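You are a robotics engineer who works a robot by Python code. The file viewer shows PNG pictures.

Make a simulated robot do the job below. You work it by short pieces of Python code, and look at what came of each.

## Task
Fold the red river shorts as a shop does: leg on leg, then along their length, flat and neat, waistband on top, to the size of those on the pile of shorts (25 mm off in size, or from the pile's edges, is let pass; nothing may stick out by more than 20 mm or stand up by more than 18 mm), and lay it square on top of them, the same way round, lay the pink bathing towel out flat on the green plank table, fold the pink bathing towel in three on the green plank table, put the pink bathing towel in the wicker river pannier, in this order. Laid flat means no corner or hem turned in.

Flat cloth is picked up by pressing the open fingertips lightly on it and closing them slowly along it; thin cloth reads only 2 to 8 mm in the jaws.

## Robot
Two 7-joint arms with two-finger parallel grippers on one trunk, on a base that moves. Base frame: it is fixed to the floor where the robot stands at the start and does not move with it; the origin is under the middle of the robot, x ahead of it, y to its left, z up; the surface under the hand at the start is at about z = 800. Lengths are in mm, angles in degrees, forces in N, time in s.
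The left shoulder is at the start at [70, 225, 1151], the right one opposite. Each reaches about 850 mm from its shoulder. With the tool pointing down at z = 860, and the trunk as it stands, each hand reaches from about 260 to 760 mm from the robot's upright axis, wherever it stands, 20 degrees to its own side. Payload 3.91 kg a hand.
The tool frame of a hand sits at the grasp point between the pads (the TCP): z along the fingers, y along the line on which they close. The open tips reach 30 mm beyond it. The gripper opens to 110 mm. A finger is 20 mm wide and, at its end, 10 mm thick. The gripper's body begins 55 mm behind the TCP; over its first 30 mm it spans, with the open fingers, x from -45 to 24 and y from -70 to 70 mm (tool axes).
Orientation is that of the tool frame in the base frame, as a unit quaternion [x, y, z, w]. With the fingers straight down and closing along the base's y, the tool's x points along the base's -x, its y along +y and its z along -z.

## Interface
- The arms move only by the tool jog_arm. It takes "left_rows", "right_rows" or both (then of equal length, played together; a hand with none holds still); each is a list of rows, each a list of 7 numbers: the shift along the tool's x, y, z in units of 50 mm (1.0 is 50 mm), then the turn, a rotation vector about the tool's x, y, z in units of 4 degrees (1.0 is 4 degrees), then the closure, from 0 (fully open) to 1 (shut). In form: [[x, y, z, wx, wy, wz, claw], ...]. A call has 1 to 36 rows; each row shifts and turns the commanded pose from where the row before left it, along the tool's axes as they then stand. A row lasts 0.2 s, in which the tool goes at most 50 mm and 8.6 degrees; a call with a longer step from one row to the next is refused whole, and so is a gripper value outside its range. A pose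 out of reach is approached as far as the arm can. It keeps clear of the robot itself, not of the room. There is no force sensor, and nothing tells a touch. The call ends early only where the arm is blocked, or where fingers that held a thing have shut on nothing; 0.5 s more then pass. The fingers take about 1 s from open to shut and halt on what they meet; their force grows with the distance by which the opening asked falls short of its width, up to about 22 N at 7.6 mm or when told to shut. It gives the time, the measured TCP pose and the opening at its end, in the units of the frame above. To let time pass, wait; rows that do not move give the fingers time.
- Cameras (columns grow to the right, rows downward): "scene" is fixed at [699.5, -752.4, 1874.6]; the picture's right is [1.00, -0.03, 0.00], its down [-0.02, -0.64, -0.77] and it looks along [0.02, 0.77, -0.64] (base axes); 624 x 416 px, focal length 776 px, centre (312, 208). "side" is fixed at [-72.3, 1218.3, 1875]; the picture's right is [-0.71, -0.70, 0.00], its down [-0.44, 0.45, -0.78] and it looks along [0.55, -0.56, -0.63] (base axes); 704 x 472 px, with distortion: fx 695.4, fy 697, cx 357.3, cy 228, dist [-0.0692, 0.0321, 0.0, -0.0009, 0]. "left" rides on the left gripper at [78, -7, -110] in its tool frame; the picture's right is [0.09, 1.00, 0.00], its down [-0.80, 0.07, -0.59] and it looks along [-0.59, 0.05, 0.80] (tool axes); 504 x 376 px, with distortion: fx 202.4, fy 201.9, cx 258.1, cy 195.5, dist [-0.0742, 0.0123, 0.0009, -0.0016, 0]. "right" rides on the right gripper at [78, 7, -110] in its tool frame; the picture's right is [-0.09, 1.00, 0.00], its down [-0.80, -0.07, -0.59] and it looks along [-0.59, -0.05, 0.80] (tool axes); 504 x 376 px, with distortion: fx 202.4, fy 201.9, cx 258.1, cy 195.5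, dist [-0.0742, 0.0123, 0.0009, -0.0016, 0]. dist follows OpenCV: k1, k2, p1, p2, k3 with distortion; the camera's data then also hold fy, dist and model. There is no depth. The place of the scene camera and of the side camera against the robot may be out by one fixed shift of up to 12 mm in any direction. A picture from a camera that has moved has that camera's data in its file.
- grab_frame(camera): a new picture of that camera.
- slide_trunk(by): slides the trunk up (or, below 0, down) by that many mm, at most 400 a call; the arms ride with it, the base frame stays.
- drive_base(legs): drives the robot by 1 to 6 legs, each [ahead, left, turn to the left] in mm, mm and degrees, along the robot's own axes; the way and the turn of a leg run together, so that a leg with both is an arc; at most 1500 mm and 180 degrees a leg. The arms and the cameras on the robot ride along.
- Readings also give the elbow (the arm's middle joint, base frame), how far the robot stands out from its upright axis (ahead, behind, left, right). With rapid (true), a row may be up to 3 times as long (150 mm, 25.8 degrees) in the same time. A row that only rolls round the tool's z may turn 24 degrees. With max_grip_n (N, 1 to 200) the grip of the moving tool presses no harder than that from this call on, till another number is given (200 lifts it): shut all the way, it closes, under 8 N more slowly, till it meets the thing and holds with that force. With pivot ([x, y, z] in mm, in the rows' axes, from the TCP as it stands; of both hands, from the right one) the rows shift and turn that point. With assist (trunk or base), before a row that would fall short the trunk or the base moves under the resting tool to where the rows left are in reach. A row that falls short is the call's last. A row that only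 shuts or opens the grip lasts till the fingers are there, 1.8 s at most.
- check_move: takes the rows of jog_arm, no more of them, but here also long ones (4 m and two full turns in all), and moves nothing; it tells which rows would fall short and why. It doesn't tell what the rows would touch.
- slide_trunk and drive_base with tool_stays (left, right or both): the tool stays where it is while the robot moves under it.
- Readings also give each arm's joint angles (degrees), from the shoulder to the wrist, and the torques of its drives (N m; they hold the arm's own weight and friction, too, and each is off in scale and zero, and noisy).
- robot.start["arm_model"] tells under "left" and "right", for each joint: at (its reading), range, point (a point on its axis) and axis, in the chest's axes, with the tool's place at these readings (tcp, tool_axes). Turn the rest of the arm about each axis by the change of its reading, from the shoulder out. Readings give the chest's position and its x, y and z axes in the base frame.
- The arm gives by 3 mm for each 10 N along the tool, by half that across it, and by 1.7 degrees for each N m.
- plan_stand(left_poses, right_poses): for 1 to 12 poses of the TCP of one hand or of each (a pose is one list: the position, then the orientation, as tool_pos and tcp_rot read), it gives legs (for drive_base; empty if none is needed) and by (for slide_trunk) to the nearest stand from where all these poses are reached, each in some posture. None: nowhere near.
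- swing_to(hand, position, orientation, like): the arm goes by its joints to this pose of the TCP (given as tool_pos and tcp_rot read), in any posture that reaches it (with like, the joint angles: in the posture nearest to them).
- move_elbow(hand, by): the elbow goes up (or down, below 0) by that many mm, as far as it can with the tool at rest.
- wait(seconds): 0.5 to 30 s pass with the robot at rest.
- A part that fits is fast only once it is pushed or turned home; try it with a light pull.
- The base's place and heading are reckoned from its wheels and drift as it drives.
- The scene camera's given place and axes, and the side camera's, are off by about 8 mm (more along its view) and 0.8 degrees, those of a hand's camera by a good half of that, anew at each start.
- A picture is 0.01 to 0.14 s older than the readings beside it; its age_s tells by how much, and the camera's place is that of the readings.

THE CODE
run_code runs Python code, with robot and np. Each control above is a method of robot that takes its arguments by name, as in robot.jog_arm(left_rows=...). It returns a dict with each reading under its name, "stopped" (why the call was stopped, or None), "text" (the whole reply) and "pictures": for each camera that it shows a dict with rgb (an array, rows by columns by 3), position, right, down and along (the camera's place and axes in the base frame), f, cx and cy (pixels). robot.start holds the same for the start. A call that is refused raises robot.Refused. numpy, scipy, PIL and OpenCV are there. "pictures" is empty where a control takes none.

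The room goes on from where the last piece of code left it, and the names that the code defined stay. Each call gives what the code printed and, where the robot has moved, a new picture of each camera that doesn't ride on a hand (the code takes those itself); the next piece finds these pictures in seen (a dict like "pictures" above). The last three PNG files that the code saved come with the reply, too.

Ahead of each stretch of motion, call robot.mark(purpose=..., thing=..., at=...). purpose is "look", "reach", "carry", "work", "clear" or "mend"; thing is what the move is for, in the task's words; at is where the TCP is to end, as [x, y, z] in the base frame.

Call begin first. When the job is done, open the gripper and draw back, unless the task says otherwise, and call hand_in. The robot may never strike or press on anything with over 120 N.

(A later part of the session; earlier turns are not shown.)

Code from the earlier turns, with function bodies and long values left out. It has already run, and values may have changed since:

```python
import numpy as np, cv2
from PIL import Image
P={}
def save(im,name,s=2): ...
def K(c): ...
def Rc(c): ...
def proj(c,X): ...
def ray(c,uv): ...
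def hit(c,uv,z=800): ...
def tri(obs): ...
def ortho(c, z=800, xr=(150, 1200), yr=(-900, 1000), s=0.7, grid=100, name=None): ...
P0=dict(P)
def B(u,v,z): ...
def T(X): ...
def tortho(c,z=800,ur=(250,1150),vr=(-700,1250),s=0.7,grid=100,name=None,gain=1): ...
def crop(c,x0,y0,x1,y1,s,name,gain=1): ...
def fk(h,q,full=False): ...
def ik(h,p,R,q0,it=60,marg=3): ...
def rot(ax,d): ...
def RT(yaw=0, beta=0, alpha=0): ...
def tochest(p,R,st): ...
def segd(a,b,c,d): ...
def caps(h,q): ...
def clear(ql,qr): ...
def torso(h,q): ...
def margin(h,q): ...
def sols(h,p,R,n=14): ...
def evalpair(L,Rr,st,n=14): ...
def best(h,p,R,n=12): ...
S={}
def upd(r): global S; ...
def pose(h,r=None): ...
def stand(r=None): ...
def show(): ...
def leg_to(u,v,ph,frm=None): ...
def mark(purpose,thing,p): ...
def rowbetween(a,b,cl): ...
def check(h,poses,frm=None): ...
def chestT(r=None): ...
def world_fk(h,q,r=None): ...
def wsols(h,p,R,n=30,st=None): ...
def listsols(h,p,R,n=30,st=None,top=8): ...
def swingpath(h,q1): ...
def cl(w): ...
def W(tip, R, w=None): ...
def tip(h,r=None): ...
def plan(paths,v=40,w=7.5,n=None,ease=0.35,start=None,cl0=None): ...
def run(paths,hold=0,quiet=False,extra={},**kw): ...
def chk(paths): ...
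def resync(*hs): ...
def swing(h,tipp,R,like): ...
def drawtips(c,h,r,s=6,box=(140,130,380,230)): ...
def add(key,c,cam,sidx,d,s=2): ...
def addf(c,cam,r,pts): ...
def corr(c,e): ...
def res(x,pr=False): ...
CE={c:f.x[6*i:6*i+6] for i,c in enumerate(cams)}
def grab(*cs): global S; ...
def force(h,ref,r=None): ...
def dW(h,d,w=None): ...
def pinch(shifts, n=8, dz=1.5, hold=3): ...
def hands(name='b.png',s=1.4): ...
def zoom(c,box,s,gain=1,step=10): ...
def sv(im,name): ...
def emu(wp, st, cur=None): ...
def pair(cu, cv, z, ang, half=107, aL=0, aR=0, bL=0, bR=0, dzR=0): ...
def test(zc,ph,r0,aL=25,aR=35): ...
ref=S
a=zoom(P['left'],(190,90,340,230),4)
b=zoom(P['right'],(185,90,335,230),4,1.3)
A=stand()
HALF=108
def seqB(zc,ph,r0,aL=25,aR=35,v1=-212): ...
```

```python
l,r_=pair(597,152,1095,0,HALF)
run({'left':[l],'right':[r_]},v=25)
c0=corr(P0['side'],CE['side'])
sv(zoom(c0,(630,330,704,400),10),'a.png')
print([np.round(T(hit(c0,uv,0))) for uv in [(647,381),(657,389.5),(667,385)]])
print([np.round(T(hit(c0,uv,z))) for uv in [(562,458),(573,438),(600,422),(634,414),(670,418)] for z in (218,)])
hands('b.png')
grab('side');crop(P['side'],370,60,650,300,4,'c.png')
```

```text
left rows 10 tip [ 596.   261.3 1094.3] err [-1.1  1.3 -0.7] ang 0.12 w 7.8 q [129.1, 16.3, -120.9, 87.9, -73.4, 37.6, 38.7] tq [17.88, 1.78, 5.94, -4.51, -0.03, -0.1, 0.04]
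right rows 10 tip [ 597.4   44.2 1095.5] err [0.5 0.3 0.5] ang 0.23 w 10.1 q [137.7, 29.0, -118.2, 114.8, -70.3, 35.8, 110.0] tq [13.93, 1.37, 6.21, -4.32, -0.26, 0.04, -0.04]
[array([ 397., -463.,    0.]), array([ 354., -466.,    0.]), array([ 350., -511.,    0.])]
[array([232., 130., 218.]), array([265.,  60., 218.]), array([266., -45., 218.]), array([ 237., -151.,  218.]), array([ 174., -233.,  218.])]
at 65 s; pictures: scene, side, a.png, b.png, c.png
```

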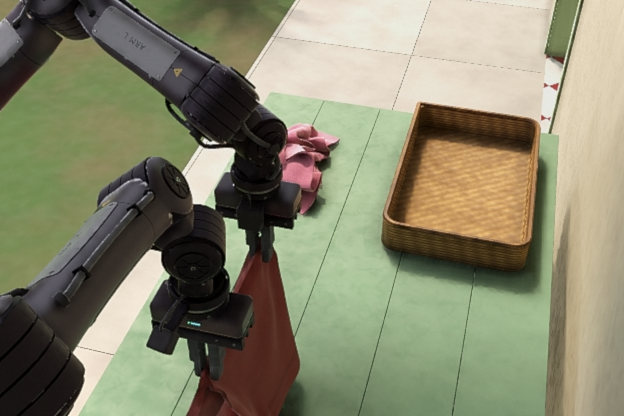

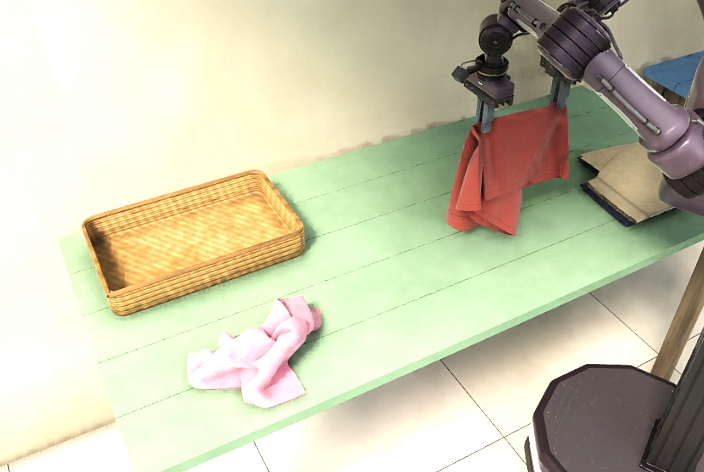

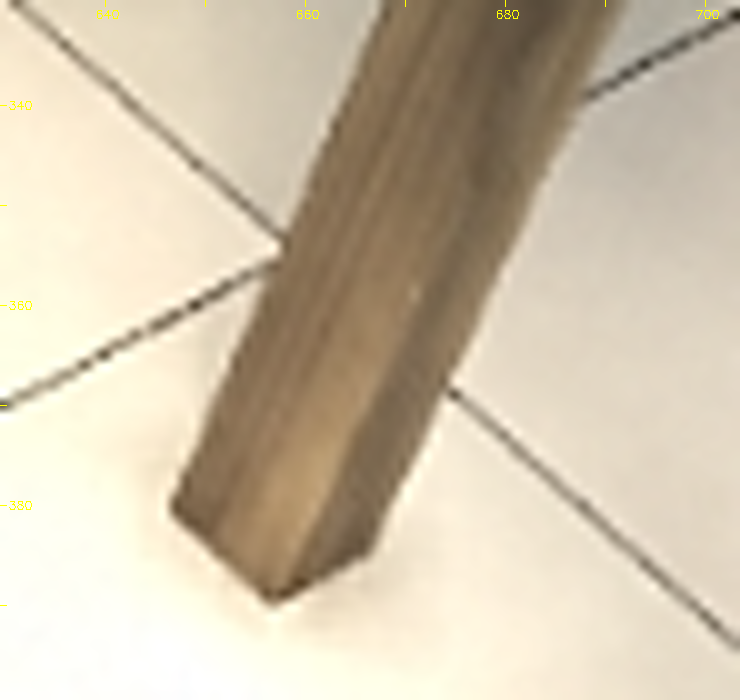

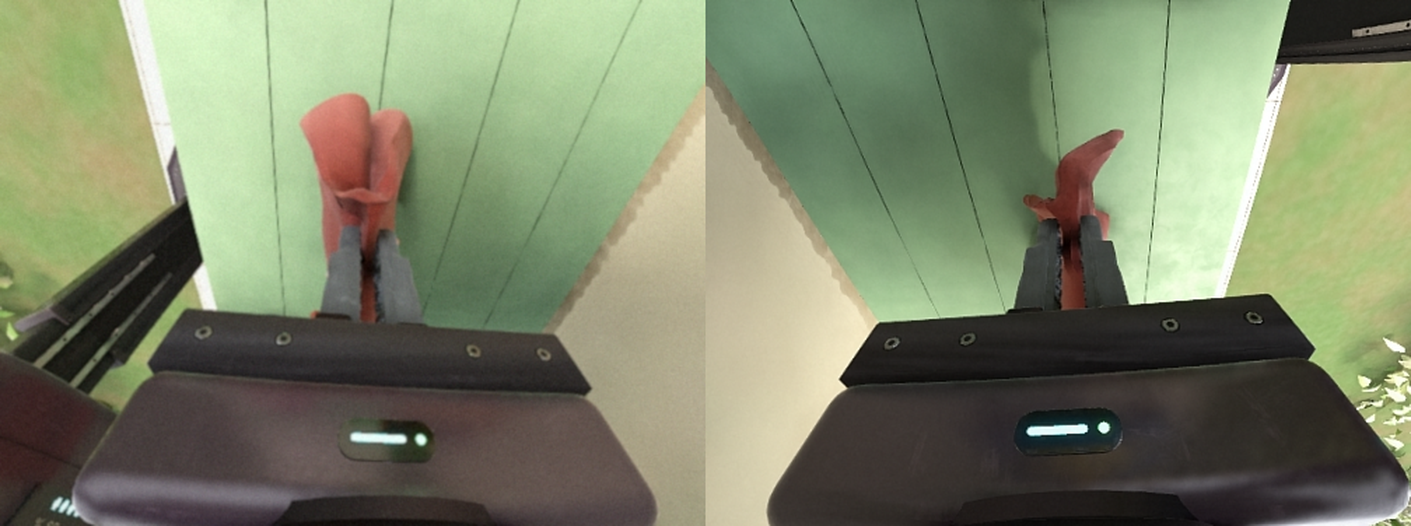

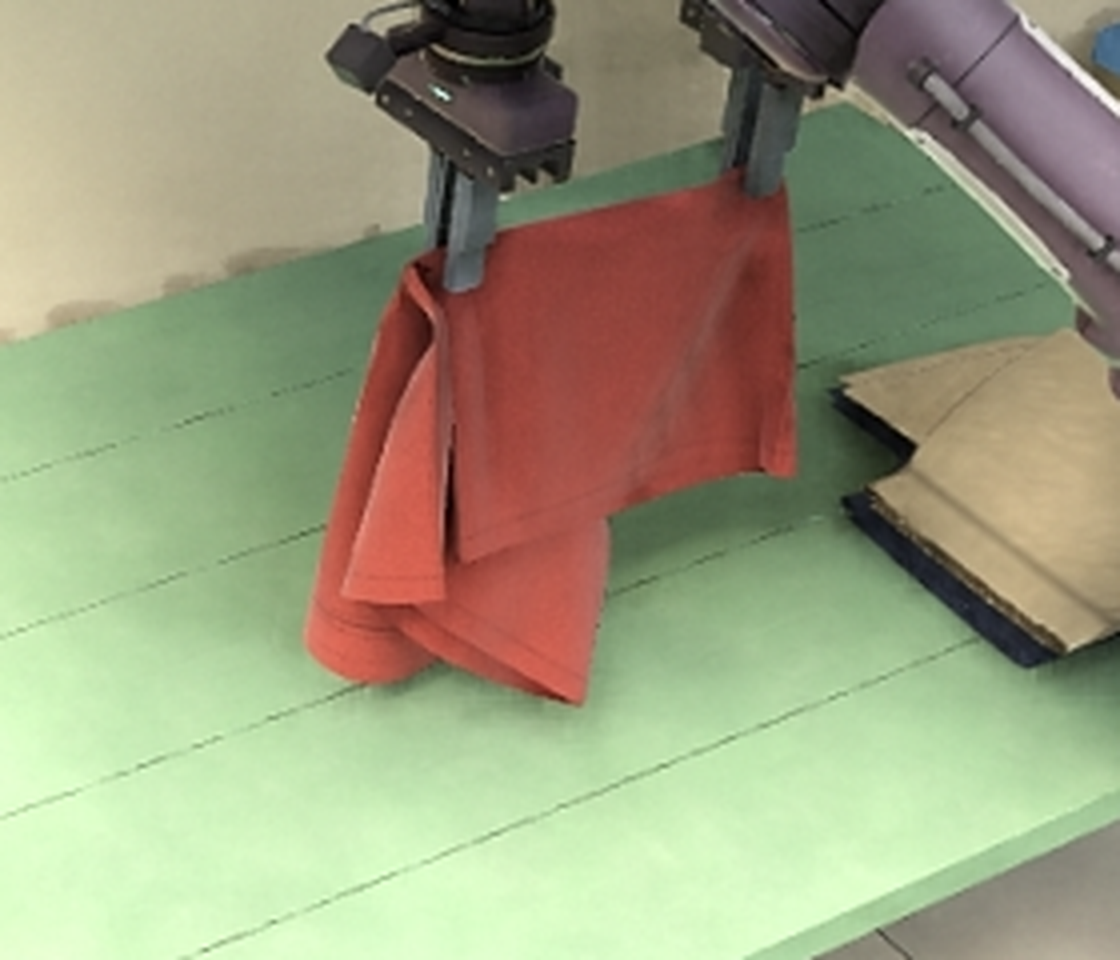

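```python
grab('scene')
sv(zoom(P['scene'],(150,230,340,416),5,1.8),'a.png')
sv(np.hstack([zoom(P['left'],(190,50,330,230),5),zoom(P['right'],(200,70,330,250),5,1.3)]),'b.png')
sv(zoom(P['side'],(430,90,590,250),6),'c.png')
```

```text
at 68 s; pictures: a.png, b.png, c.png
```

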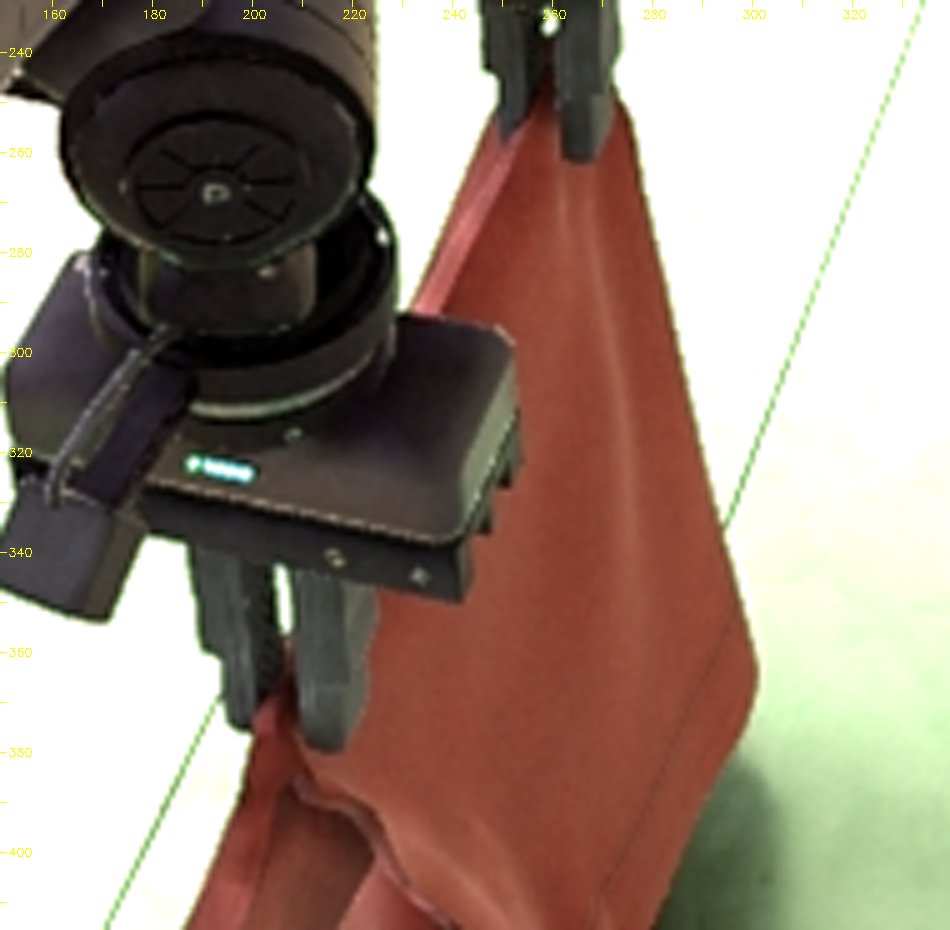

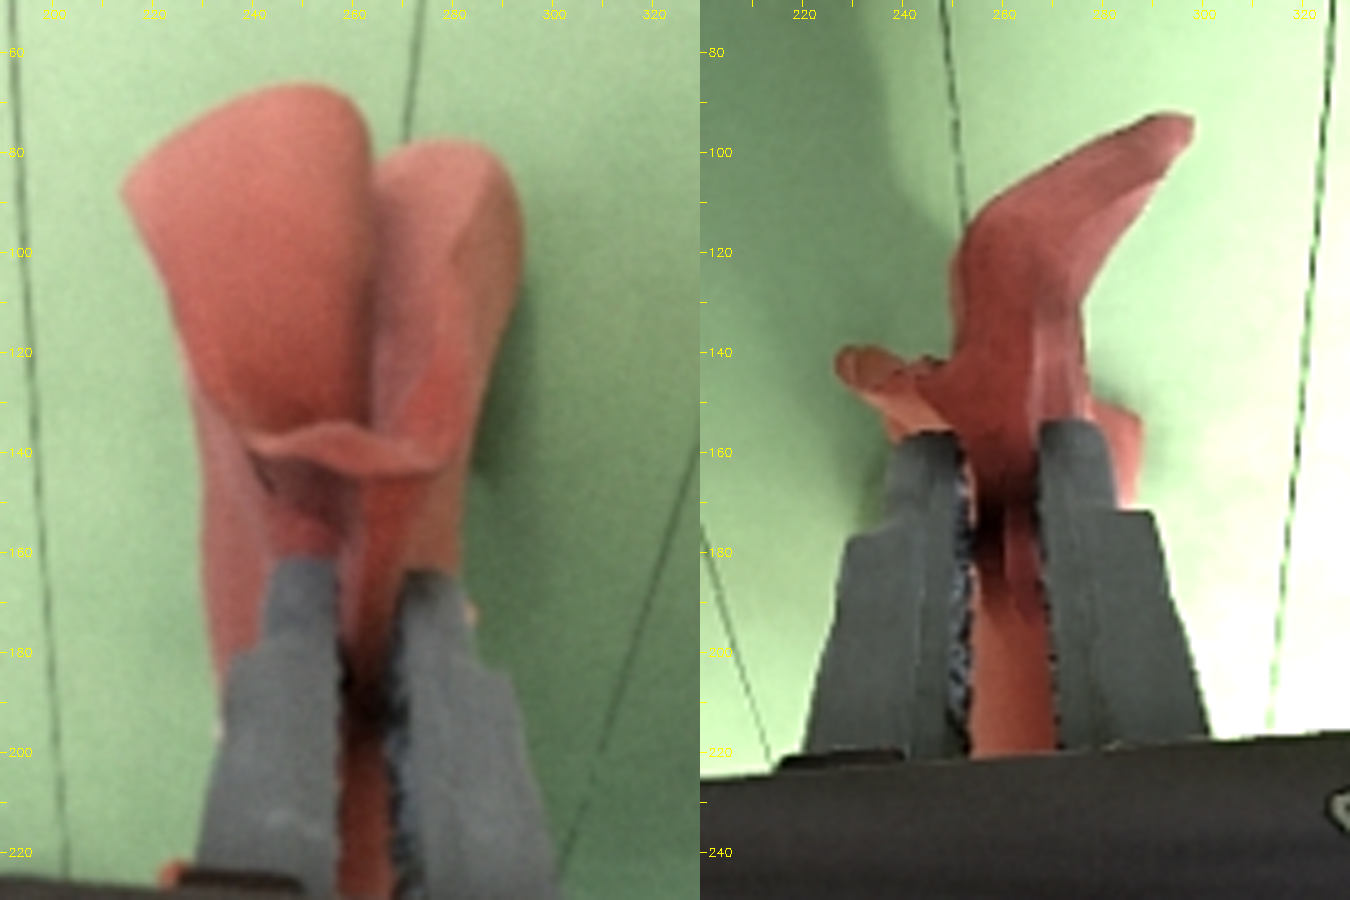

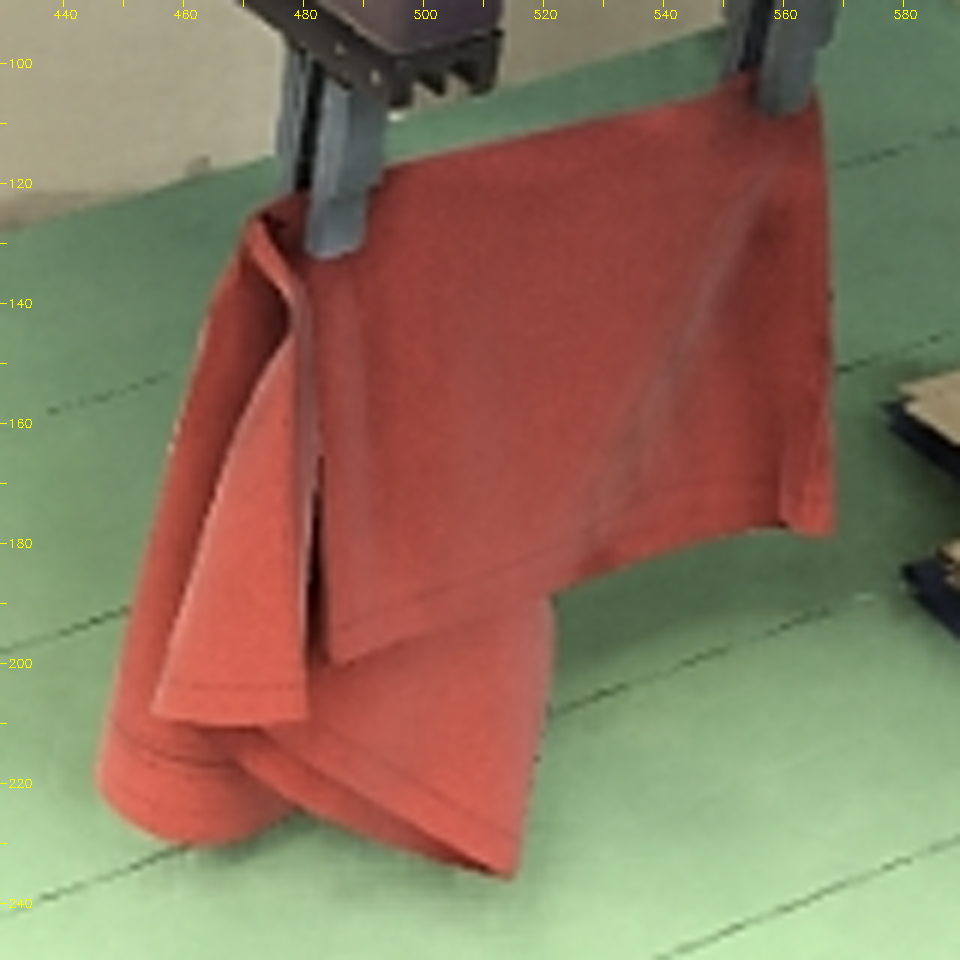

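```python
def pairv(cu,cv,z,half=HALF,b=0):
    return W((cu,cv+half,z),RT(-90,b)),W((cu,cv-half,z),RT(90,b))
ws=[pairv(690,100,1080),pairv(660,115,1020),pairv(590,155,925,b=5),pairv(520,190,845,b=10),pairv(490,200,830,b=12)]
paths={'left':[w[0] for w in ws],'right':[w[1] for w in ws]}
t=chk(paths)
if 'every row' in t:
    mark('mend','red river shorts',(485,200,860))
    run(paths,v=22)
    hands('b.png')
    grab('side');sv(zoom(P['side'],(400,130,620,290),5),'c.png')
```

```text
every row is in reach
left rows 23 tip [488.1 308.5 830.4] err [-2.   0.6  0.4] ang 0.41 w 7.7 q [95.9, 47.1, -124.5, 112.2, -49.7, -13.8, 31.7] tq [14.69, -0.36, 6.36, 0.96, 0.0, -0.27, 0.01]
right rows 23 tip [490.7  92.2 830.5] err [0.9 0.1 0.6] ang 0.31 w 9.9 q [99.2, -0.7, -124.7, 111.8, -62.9, -11.8, 137.9] tq [13.25, 2.4, 5.72, 0.39, -0.38, -0.15, -0.07]
at 73 s; pictures: scene, side, b.png, c.png
```

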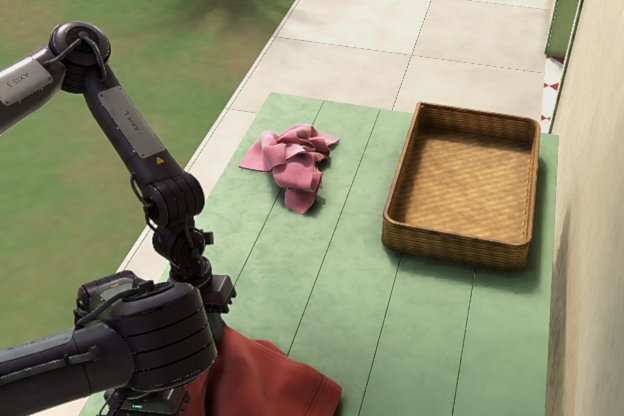

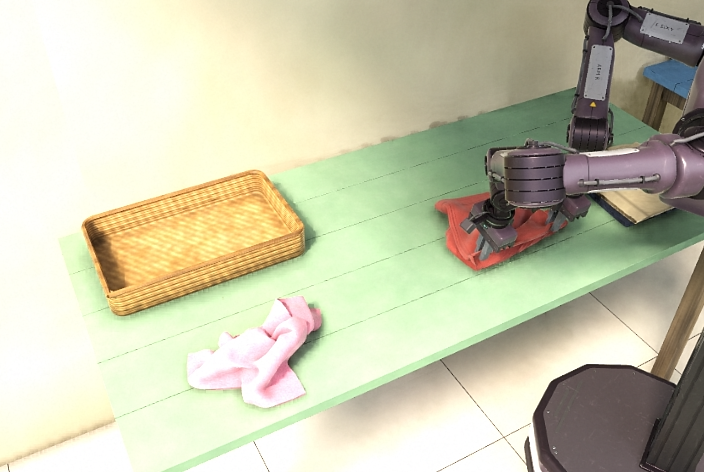

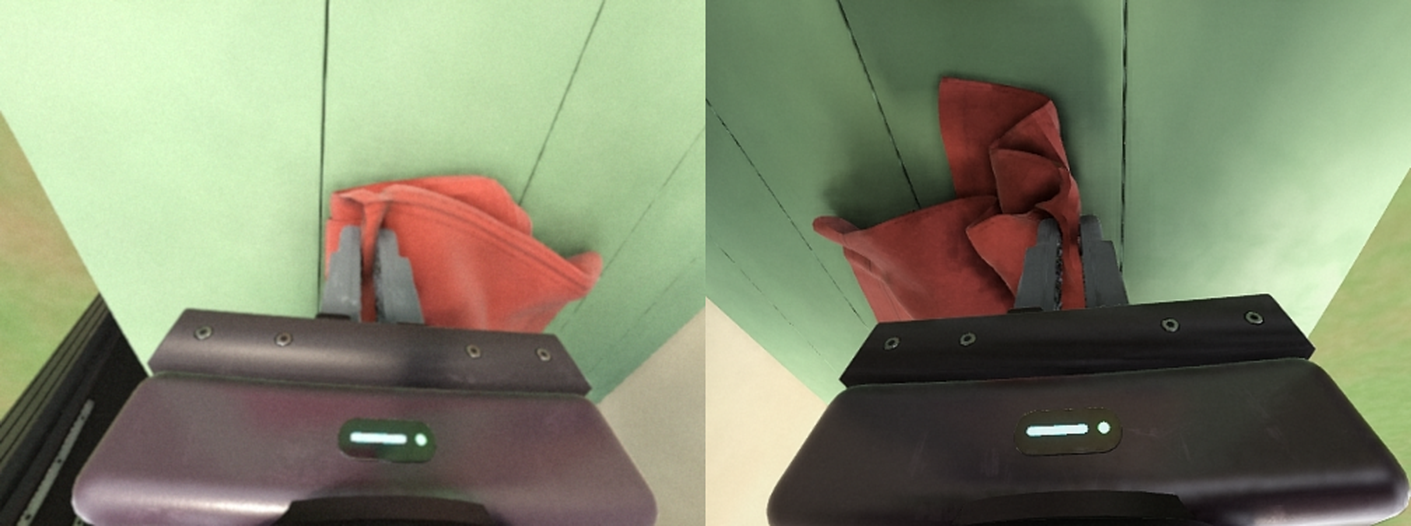

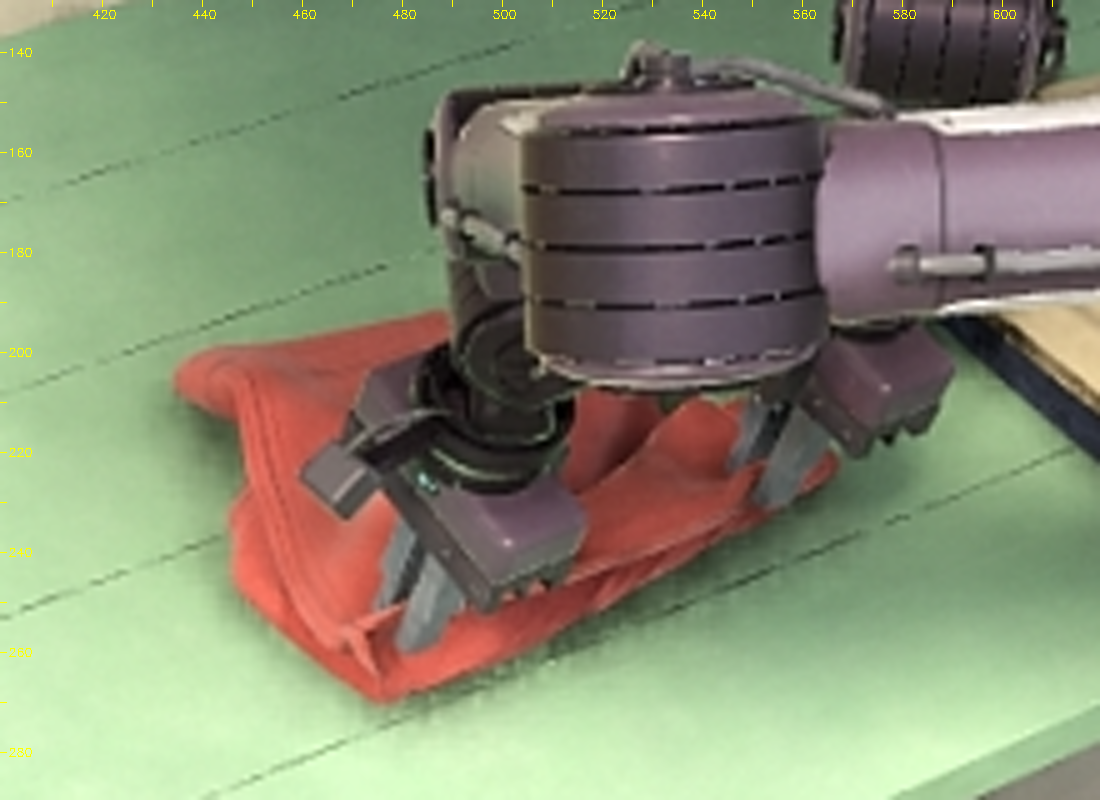

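```python
paths={'left':[W((488,308,838),RT(-90,12),50),W((490,310,900),RT(-90,10),60),W((600,330,980),RT(-90,5),60)],
       'right':[W((490,92,838),RT(90,12),50),W((492,90,900),RT(90,10),60),W((600,40,980),RT(90,5),60)]}
t=chk(paths)
if 'every row' in t:
    run({h:paths[h][:1] for h in paths},n=3,ease=0,quiet=True)
    run({h:paths[h][1:] for h in paths},v=30)
    hands('b.png')
    grab('side','scene');sv(np.hstack([zoom(P['side'],(410,150,600,290),4),zoom(P['scene'],(180,276,370,416),4,1.3)]),'c.png')
    a=tortho(P['left'],z=812,ur=(400,850),vr=(-60,400),s=1.5,grid=50)
    b=tortho(P['right'],z=812,ur=(400,850),vr=(-60,400),s=1.5,grid=50,gain=1.3)
    Image.fromarray(np.hstack([a,b])).save('a.png')
```

```text
every row is in reach
left rows 9 tip [599.7 329.4 979.8] err [-0.4 -0.4 -0.2] ang 0.38 w 60.2 q [109.5, 29.5, -114.7, 88.0, -70.8, 14.9, 30.1] tq [18.21, -0.44, 7.57, -1.79, 0.24, -0.18, 0.03]
right rows 9 tip [600.8  39.8 980.2] err [ 0.8 -0.2  0.2] ang 0.27 w 60.0 q [119.5, 29.5, -118.2, 118.9, -68.8, 11.5, 114.0] tq [14.82, 0.89, 6.73, -2.64, -0.26, -0.06, -0.11]
at 77 s; pictures: scene, side, b.png, c.png, a.png
```

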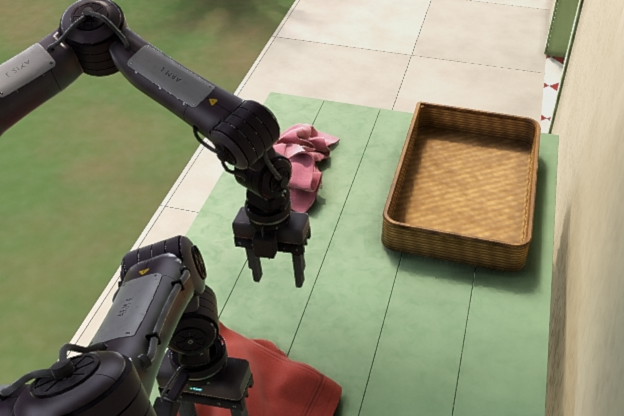

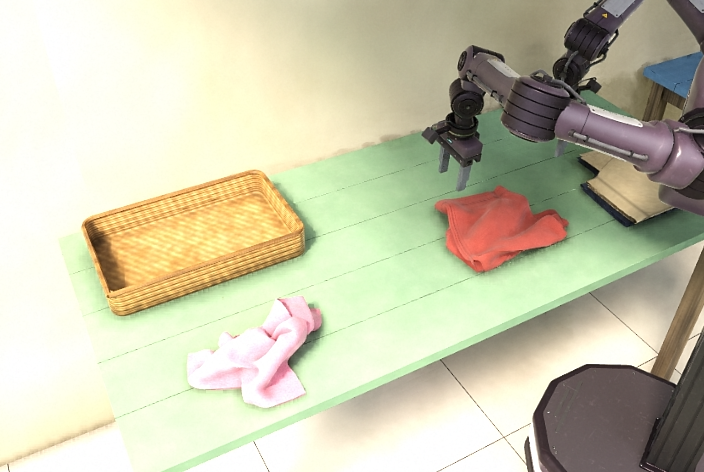

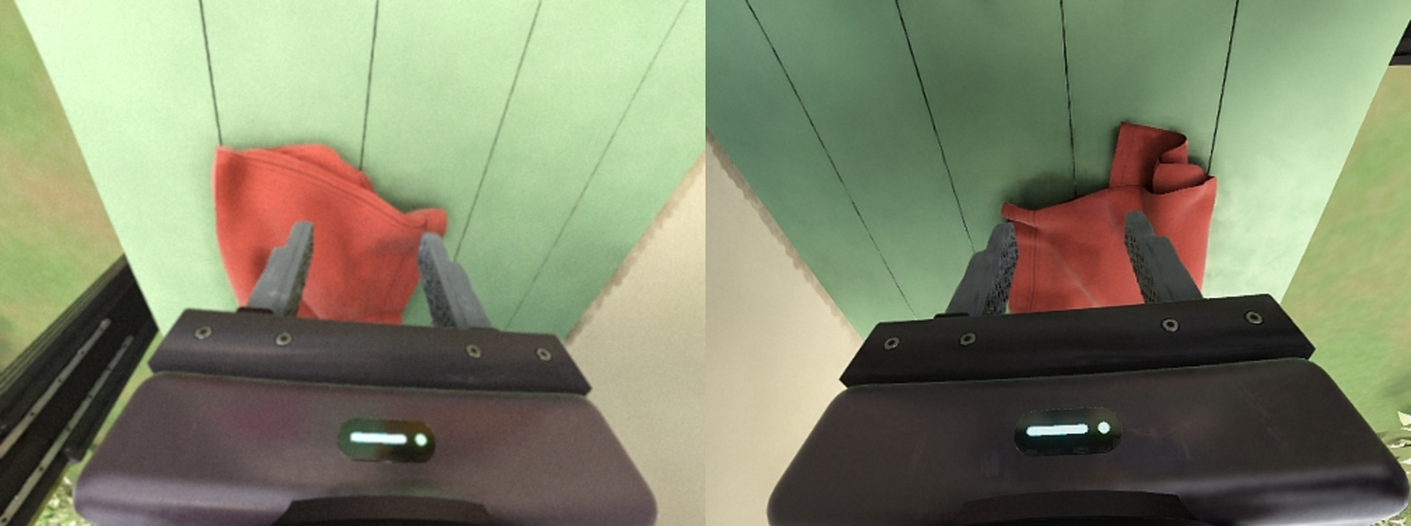

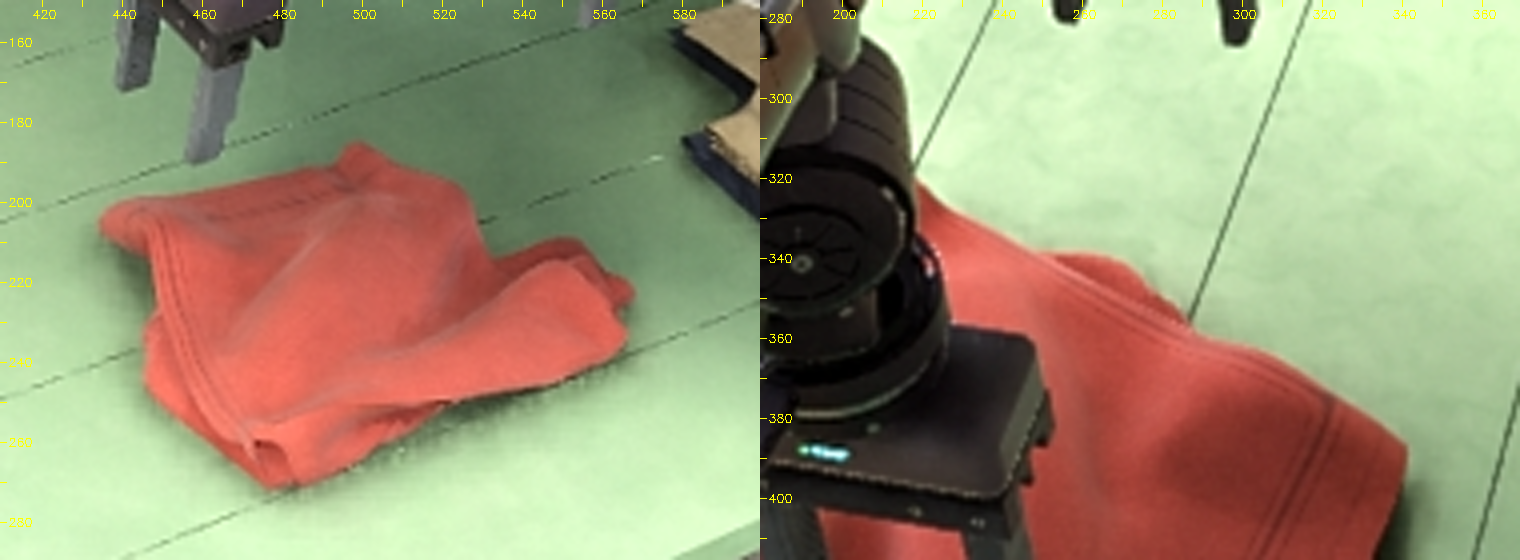

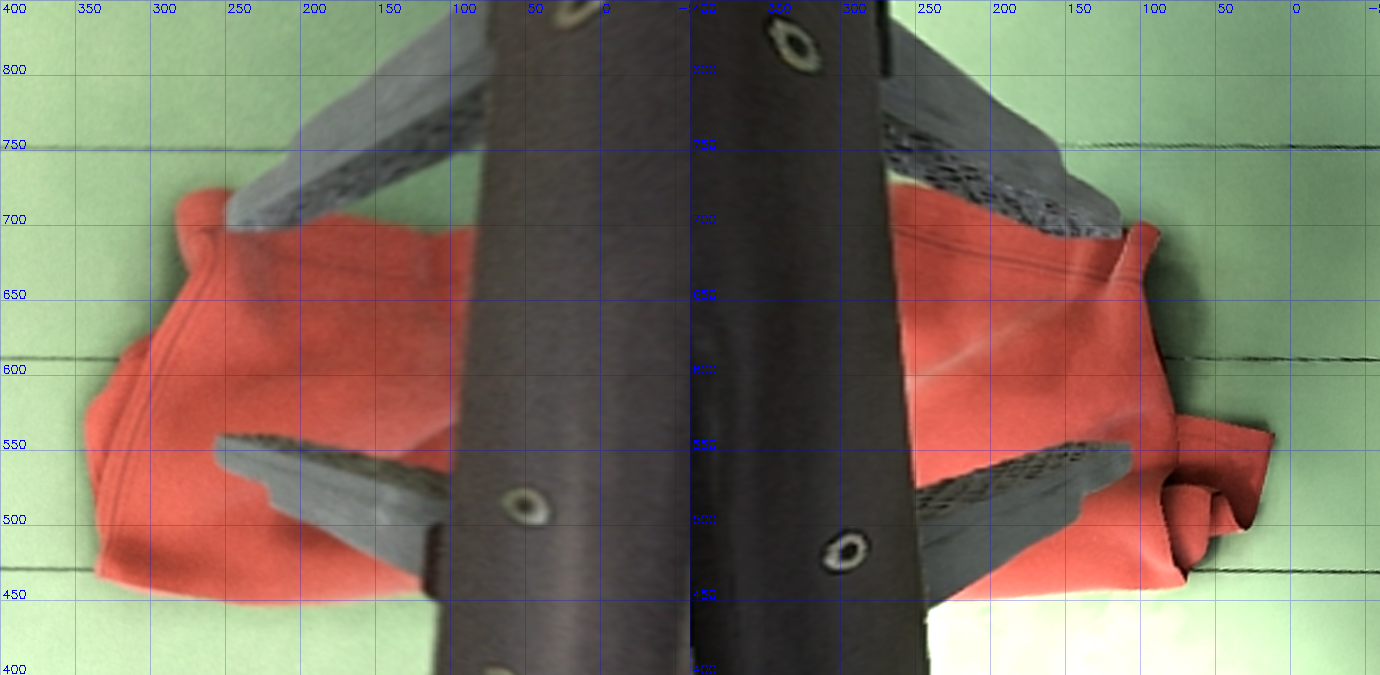

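```python
X,e=tri([(P['right'],(1003/1.4-504-.5,210/1.4-.5)),(P['side'],(499.5,185))]);print(T(X),e)
resync()
paths={'left':[W((640,240,950),RT(-180,0),50),W((672,120,885),RT(90),38)],
       'right':[W((610,-90,1020),RT(90,5),60),W((610,-190,1060),RT(90,10),60)]}
t=chk({'left':paths['left']+[W((672,120,803),RT(90))],'right':paths['right']+paths['right'][-1:]})
if 'every row' in t:
    mark('mend','red river shorts',(672,120,833))
    run(paths,v=40,w=8.3)
    grab('left');save(P['left']['rgb'],'b.png')
    tortho(P['left'],z=815,ur=(580,780),vr=(20,320),s=3.5,grid=50,name='a.png')
```

```text
[694.3881402   89.49420428 824.43273641] [0.5, 0.5]
right hand would fall short: row 2, 3 (row 2: joint 3, 4, 5 at its end (1 is at the shoulder); short by 30.0 mm and 1.0 degrees; the last pose is in reach with the trunk moved by -50.0 mm; with assist the robot looks for a place from which the rows are in reach)
at 77 s; pictures: scene, side
```

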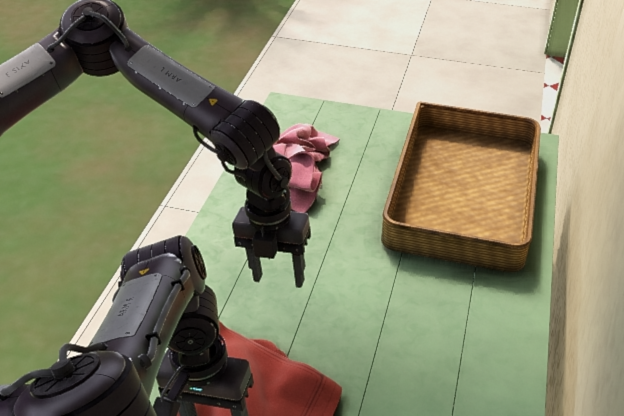

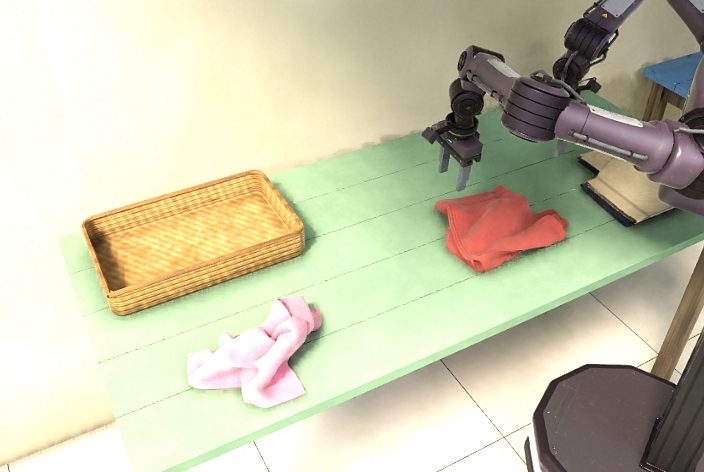

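```python
paths['right']=[W((680,-70,1000),RT(90,12),60),W((770,-160,1020),RT(90,25),60)]
t=chk({'left':paths['left']+[W((672,120,803),RT(90))],'right':paths['right']+paths['right'][-1:]})
if 'every row' in t:
    mark('mend','red river shorts',(672,120,833))
    run(paths,v=40,w=8.3)
    grab('left');save(P['left']['rgb'],'b.png')
    tortho(P['left'],z=815,ur=(580,780),vr=(20,320),s=3.5,grid=50,name='a.png')
```

```text
every row is in reach
left rows 24 tip [670.8 121.9 883.8] err [-0.9  1.7 -1.2] ang 0.72 w 38.6 q [100.2, -11.9, -124.3, 62.3, -61.6, 25.0, -130.6] tq [18.9, 1.01, 5.11, -2.84, -0.01, 0.06, -0.05]
right rows 24 tip [ 769.1 -159.9 1020.3] err [-0.8 -0.   0.4] ang 0.38 w 60.0 q [138.1, 71.2, -135.3, 122.6, -76.7, -11.7, 74.7] tq [10.82, -6.08, 7.53, -1.95, 0.15, -0.42, -0.12]
at 83 s; pictures: scene, side, b.png, a.png
```

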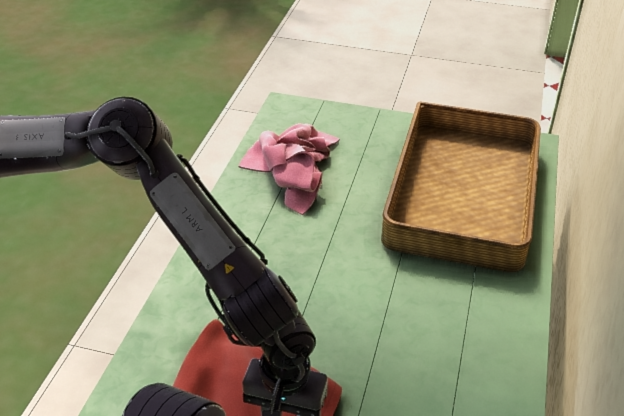

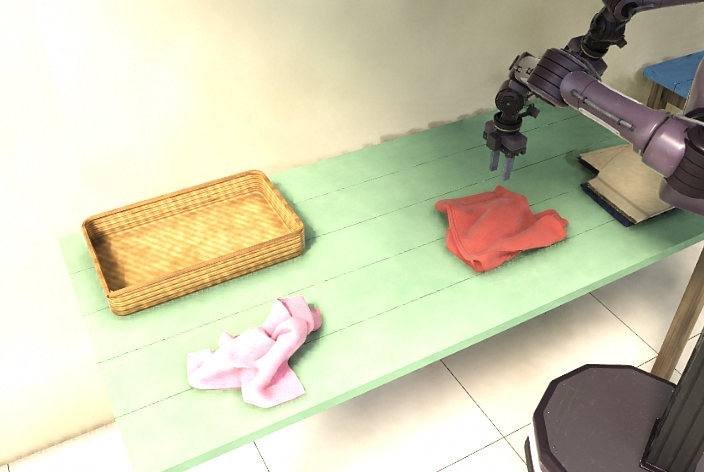

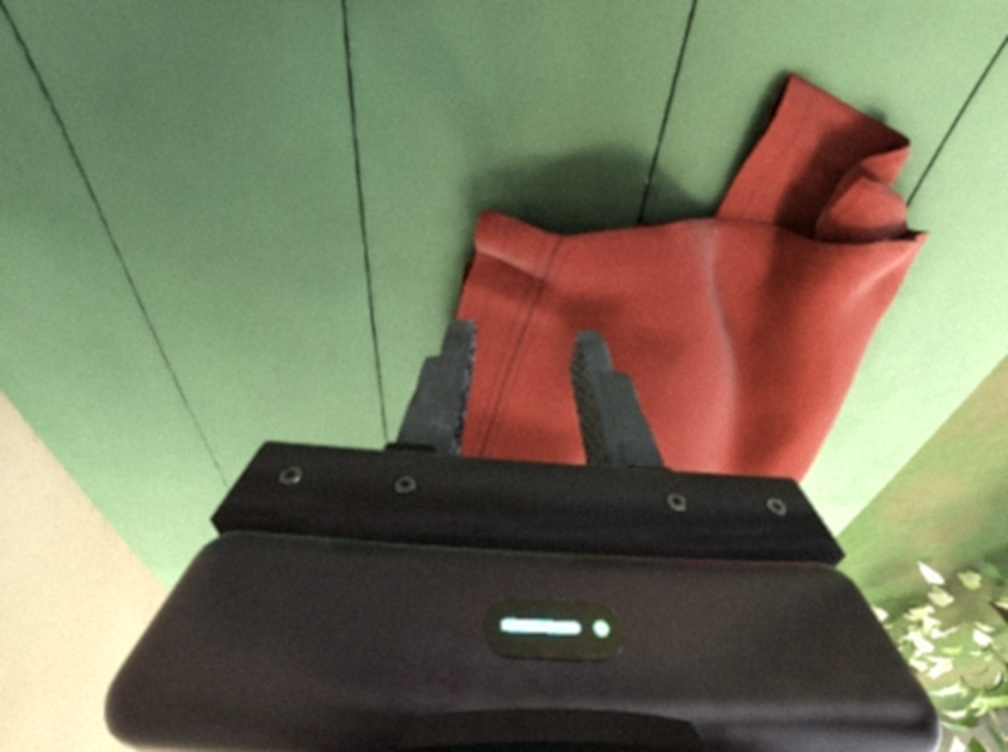

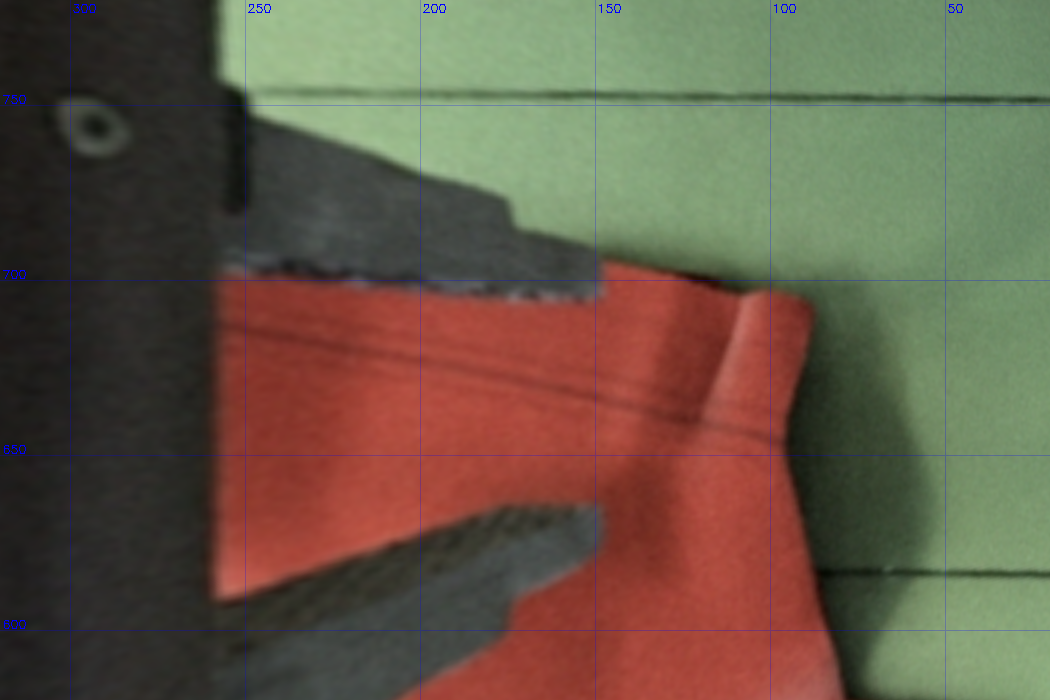

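```python
resync()
ref=S
run({'left':[W((674,116,845),RT(80),38),W((674,116,802),RT(80),38)]},v=18)
print(force('left',ref))
pinch({'left':(0,0,0)},n=7,dz=0.5)
grab('left');a=zoom(P['left'],(180,90,340,230),4)
run({'left':[W((672,120,900),RT(85))]},v=20)
grab('left','side');sv(np.hstack([a,zoom(P['left'],(180,90,340,230),4)]),'a.png');sv(zoom(P['side'],(410,130,600,290),5),'c.png')
```

```text
left rows 7 tip [675.3 116.3 805.9] err [1.3 0.3 3.9] ang 0.1 w 38.6 q [87.9, -16.0, -127.3, 50.4, -58.7, 20.6, -145.5] tq [14.21, -0.33, 2.79, -1.5, 0.25, -0.09, 0.01]
[-1.   1.  11.5]
left tip [675.3 115.6 805.4] err [ 1.  -0.4  2.9] w 7.2
left rows 7 tip [672.  120.3 899.9] err [-0.3  0.3 -0.1] ang 0.46 w 6.2 q [99.6, -9.6, -118.7, 63.3, -66.0, 21.2, -138.3] tq [18.71, 1.1, 5.71, -2.6, 0.18, -0.01, -0.01]
at 95 s; pictures: scene, side, a.png, c.png
```

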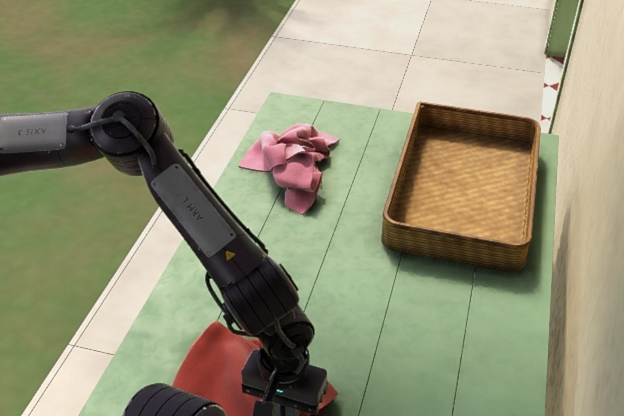

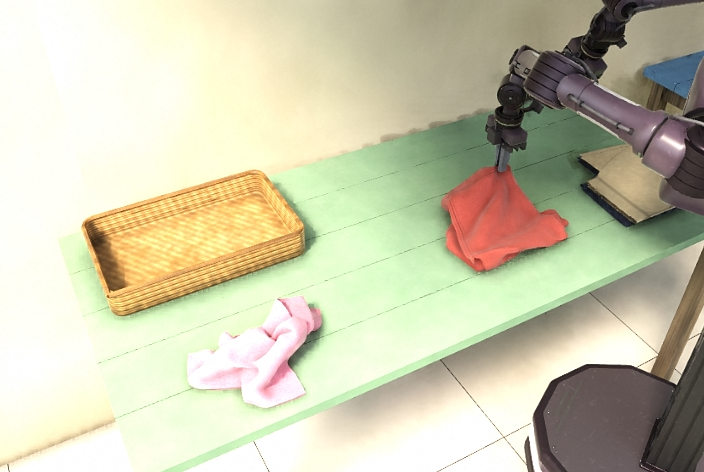

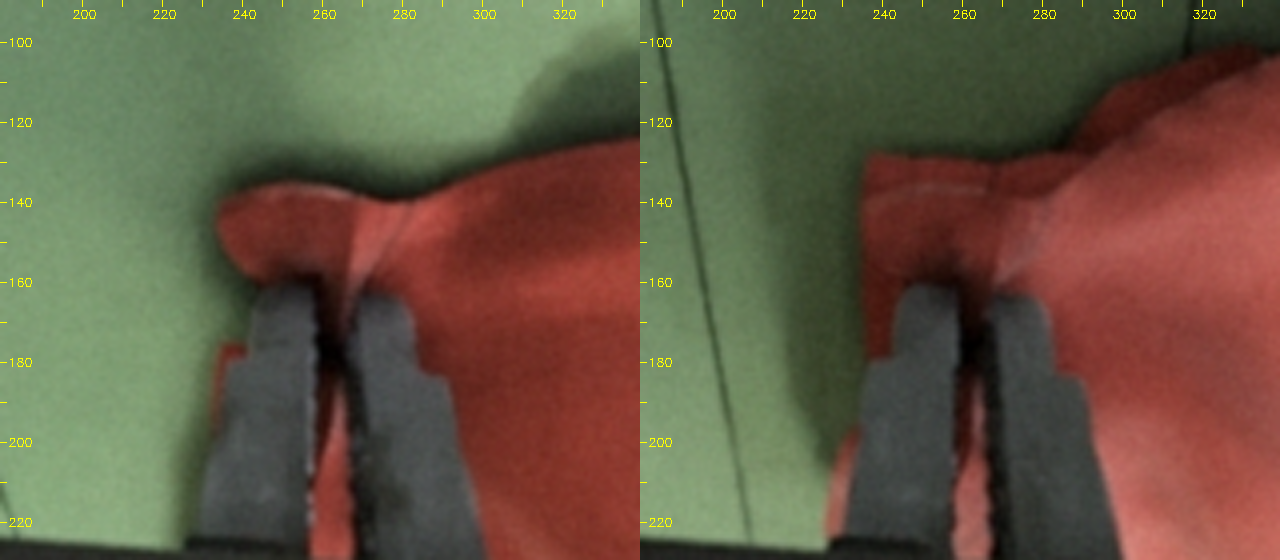

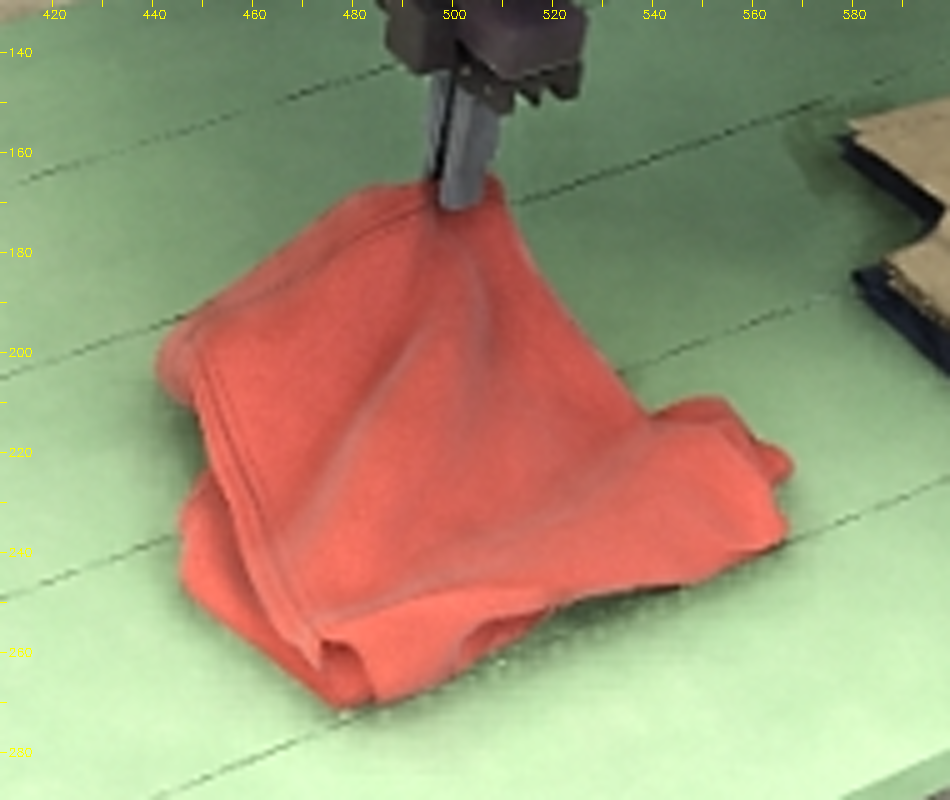

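```python
paths={'left':[W((680,200,955),RT(125)),W((688,290,972),RT(170)),W((690,365,945),RT(215))],
       'right':[W((745,-110,990),RT(120,17),50),W((715,0,945),RT(150,8),44),W((680,112,890),RT(180),44)]}
t=chk(paths)
if 'every row' in t:
    run(paths,v=30,w=8.3)
    hands('b.png');grab('side');sv(zoom(P['side'],(400,130,600,290),5),'c.png')
    tortho(P['right'],z=805,ur=(600,800),vr=(0,320),s=3.5,grid=50,name='a.png',gain=1.3)
```

```text
every row is in reach
left rows 18 tip [690.  365.6 944.2] err [-0.2  0.7 -0.8] ang 0.42 w 4.3 q [97.9, 3.5, -121.4, 38.0, -75.7, 29.1, -47.1] tq [23.31, 0.49, 3.75, -3.12, 0.1, -0.03, 0.04]
right rows 18 tip [681.6 111.  888.2] err [ 1.5 -0.9 -1.8] ang 0.53 w 45.4 q [105.6, 15.0, -126.6, 85.6, -58.8, 16.9, 9.3] tq [19.05, 1.83, 6.57, -2.41, 0.01, -0.13, -0.09]
at 101 s; pictures: scene, side, b.png, c.png, a.png
```

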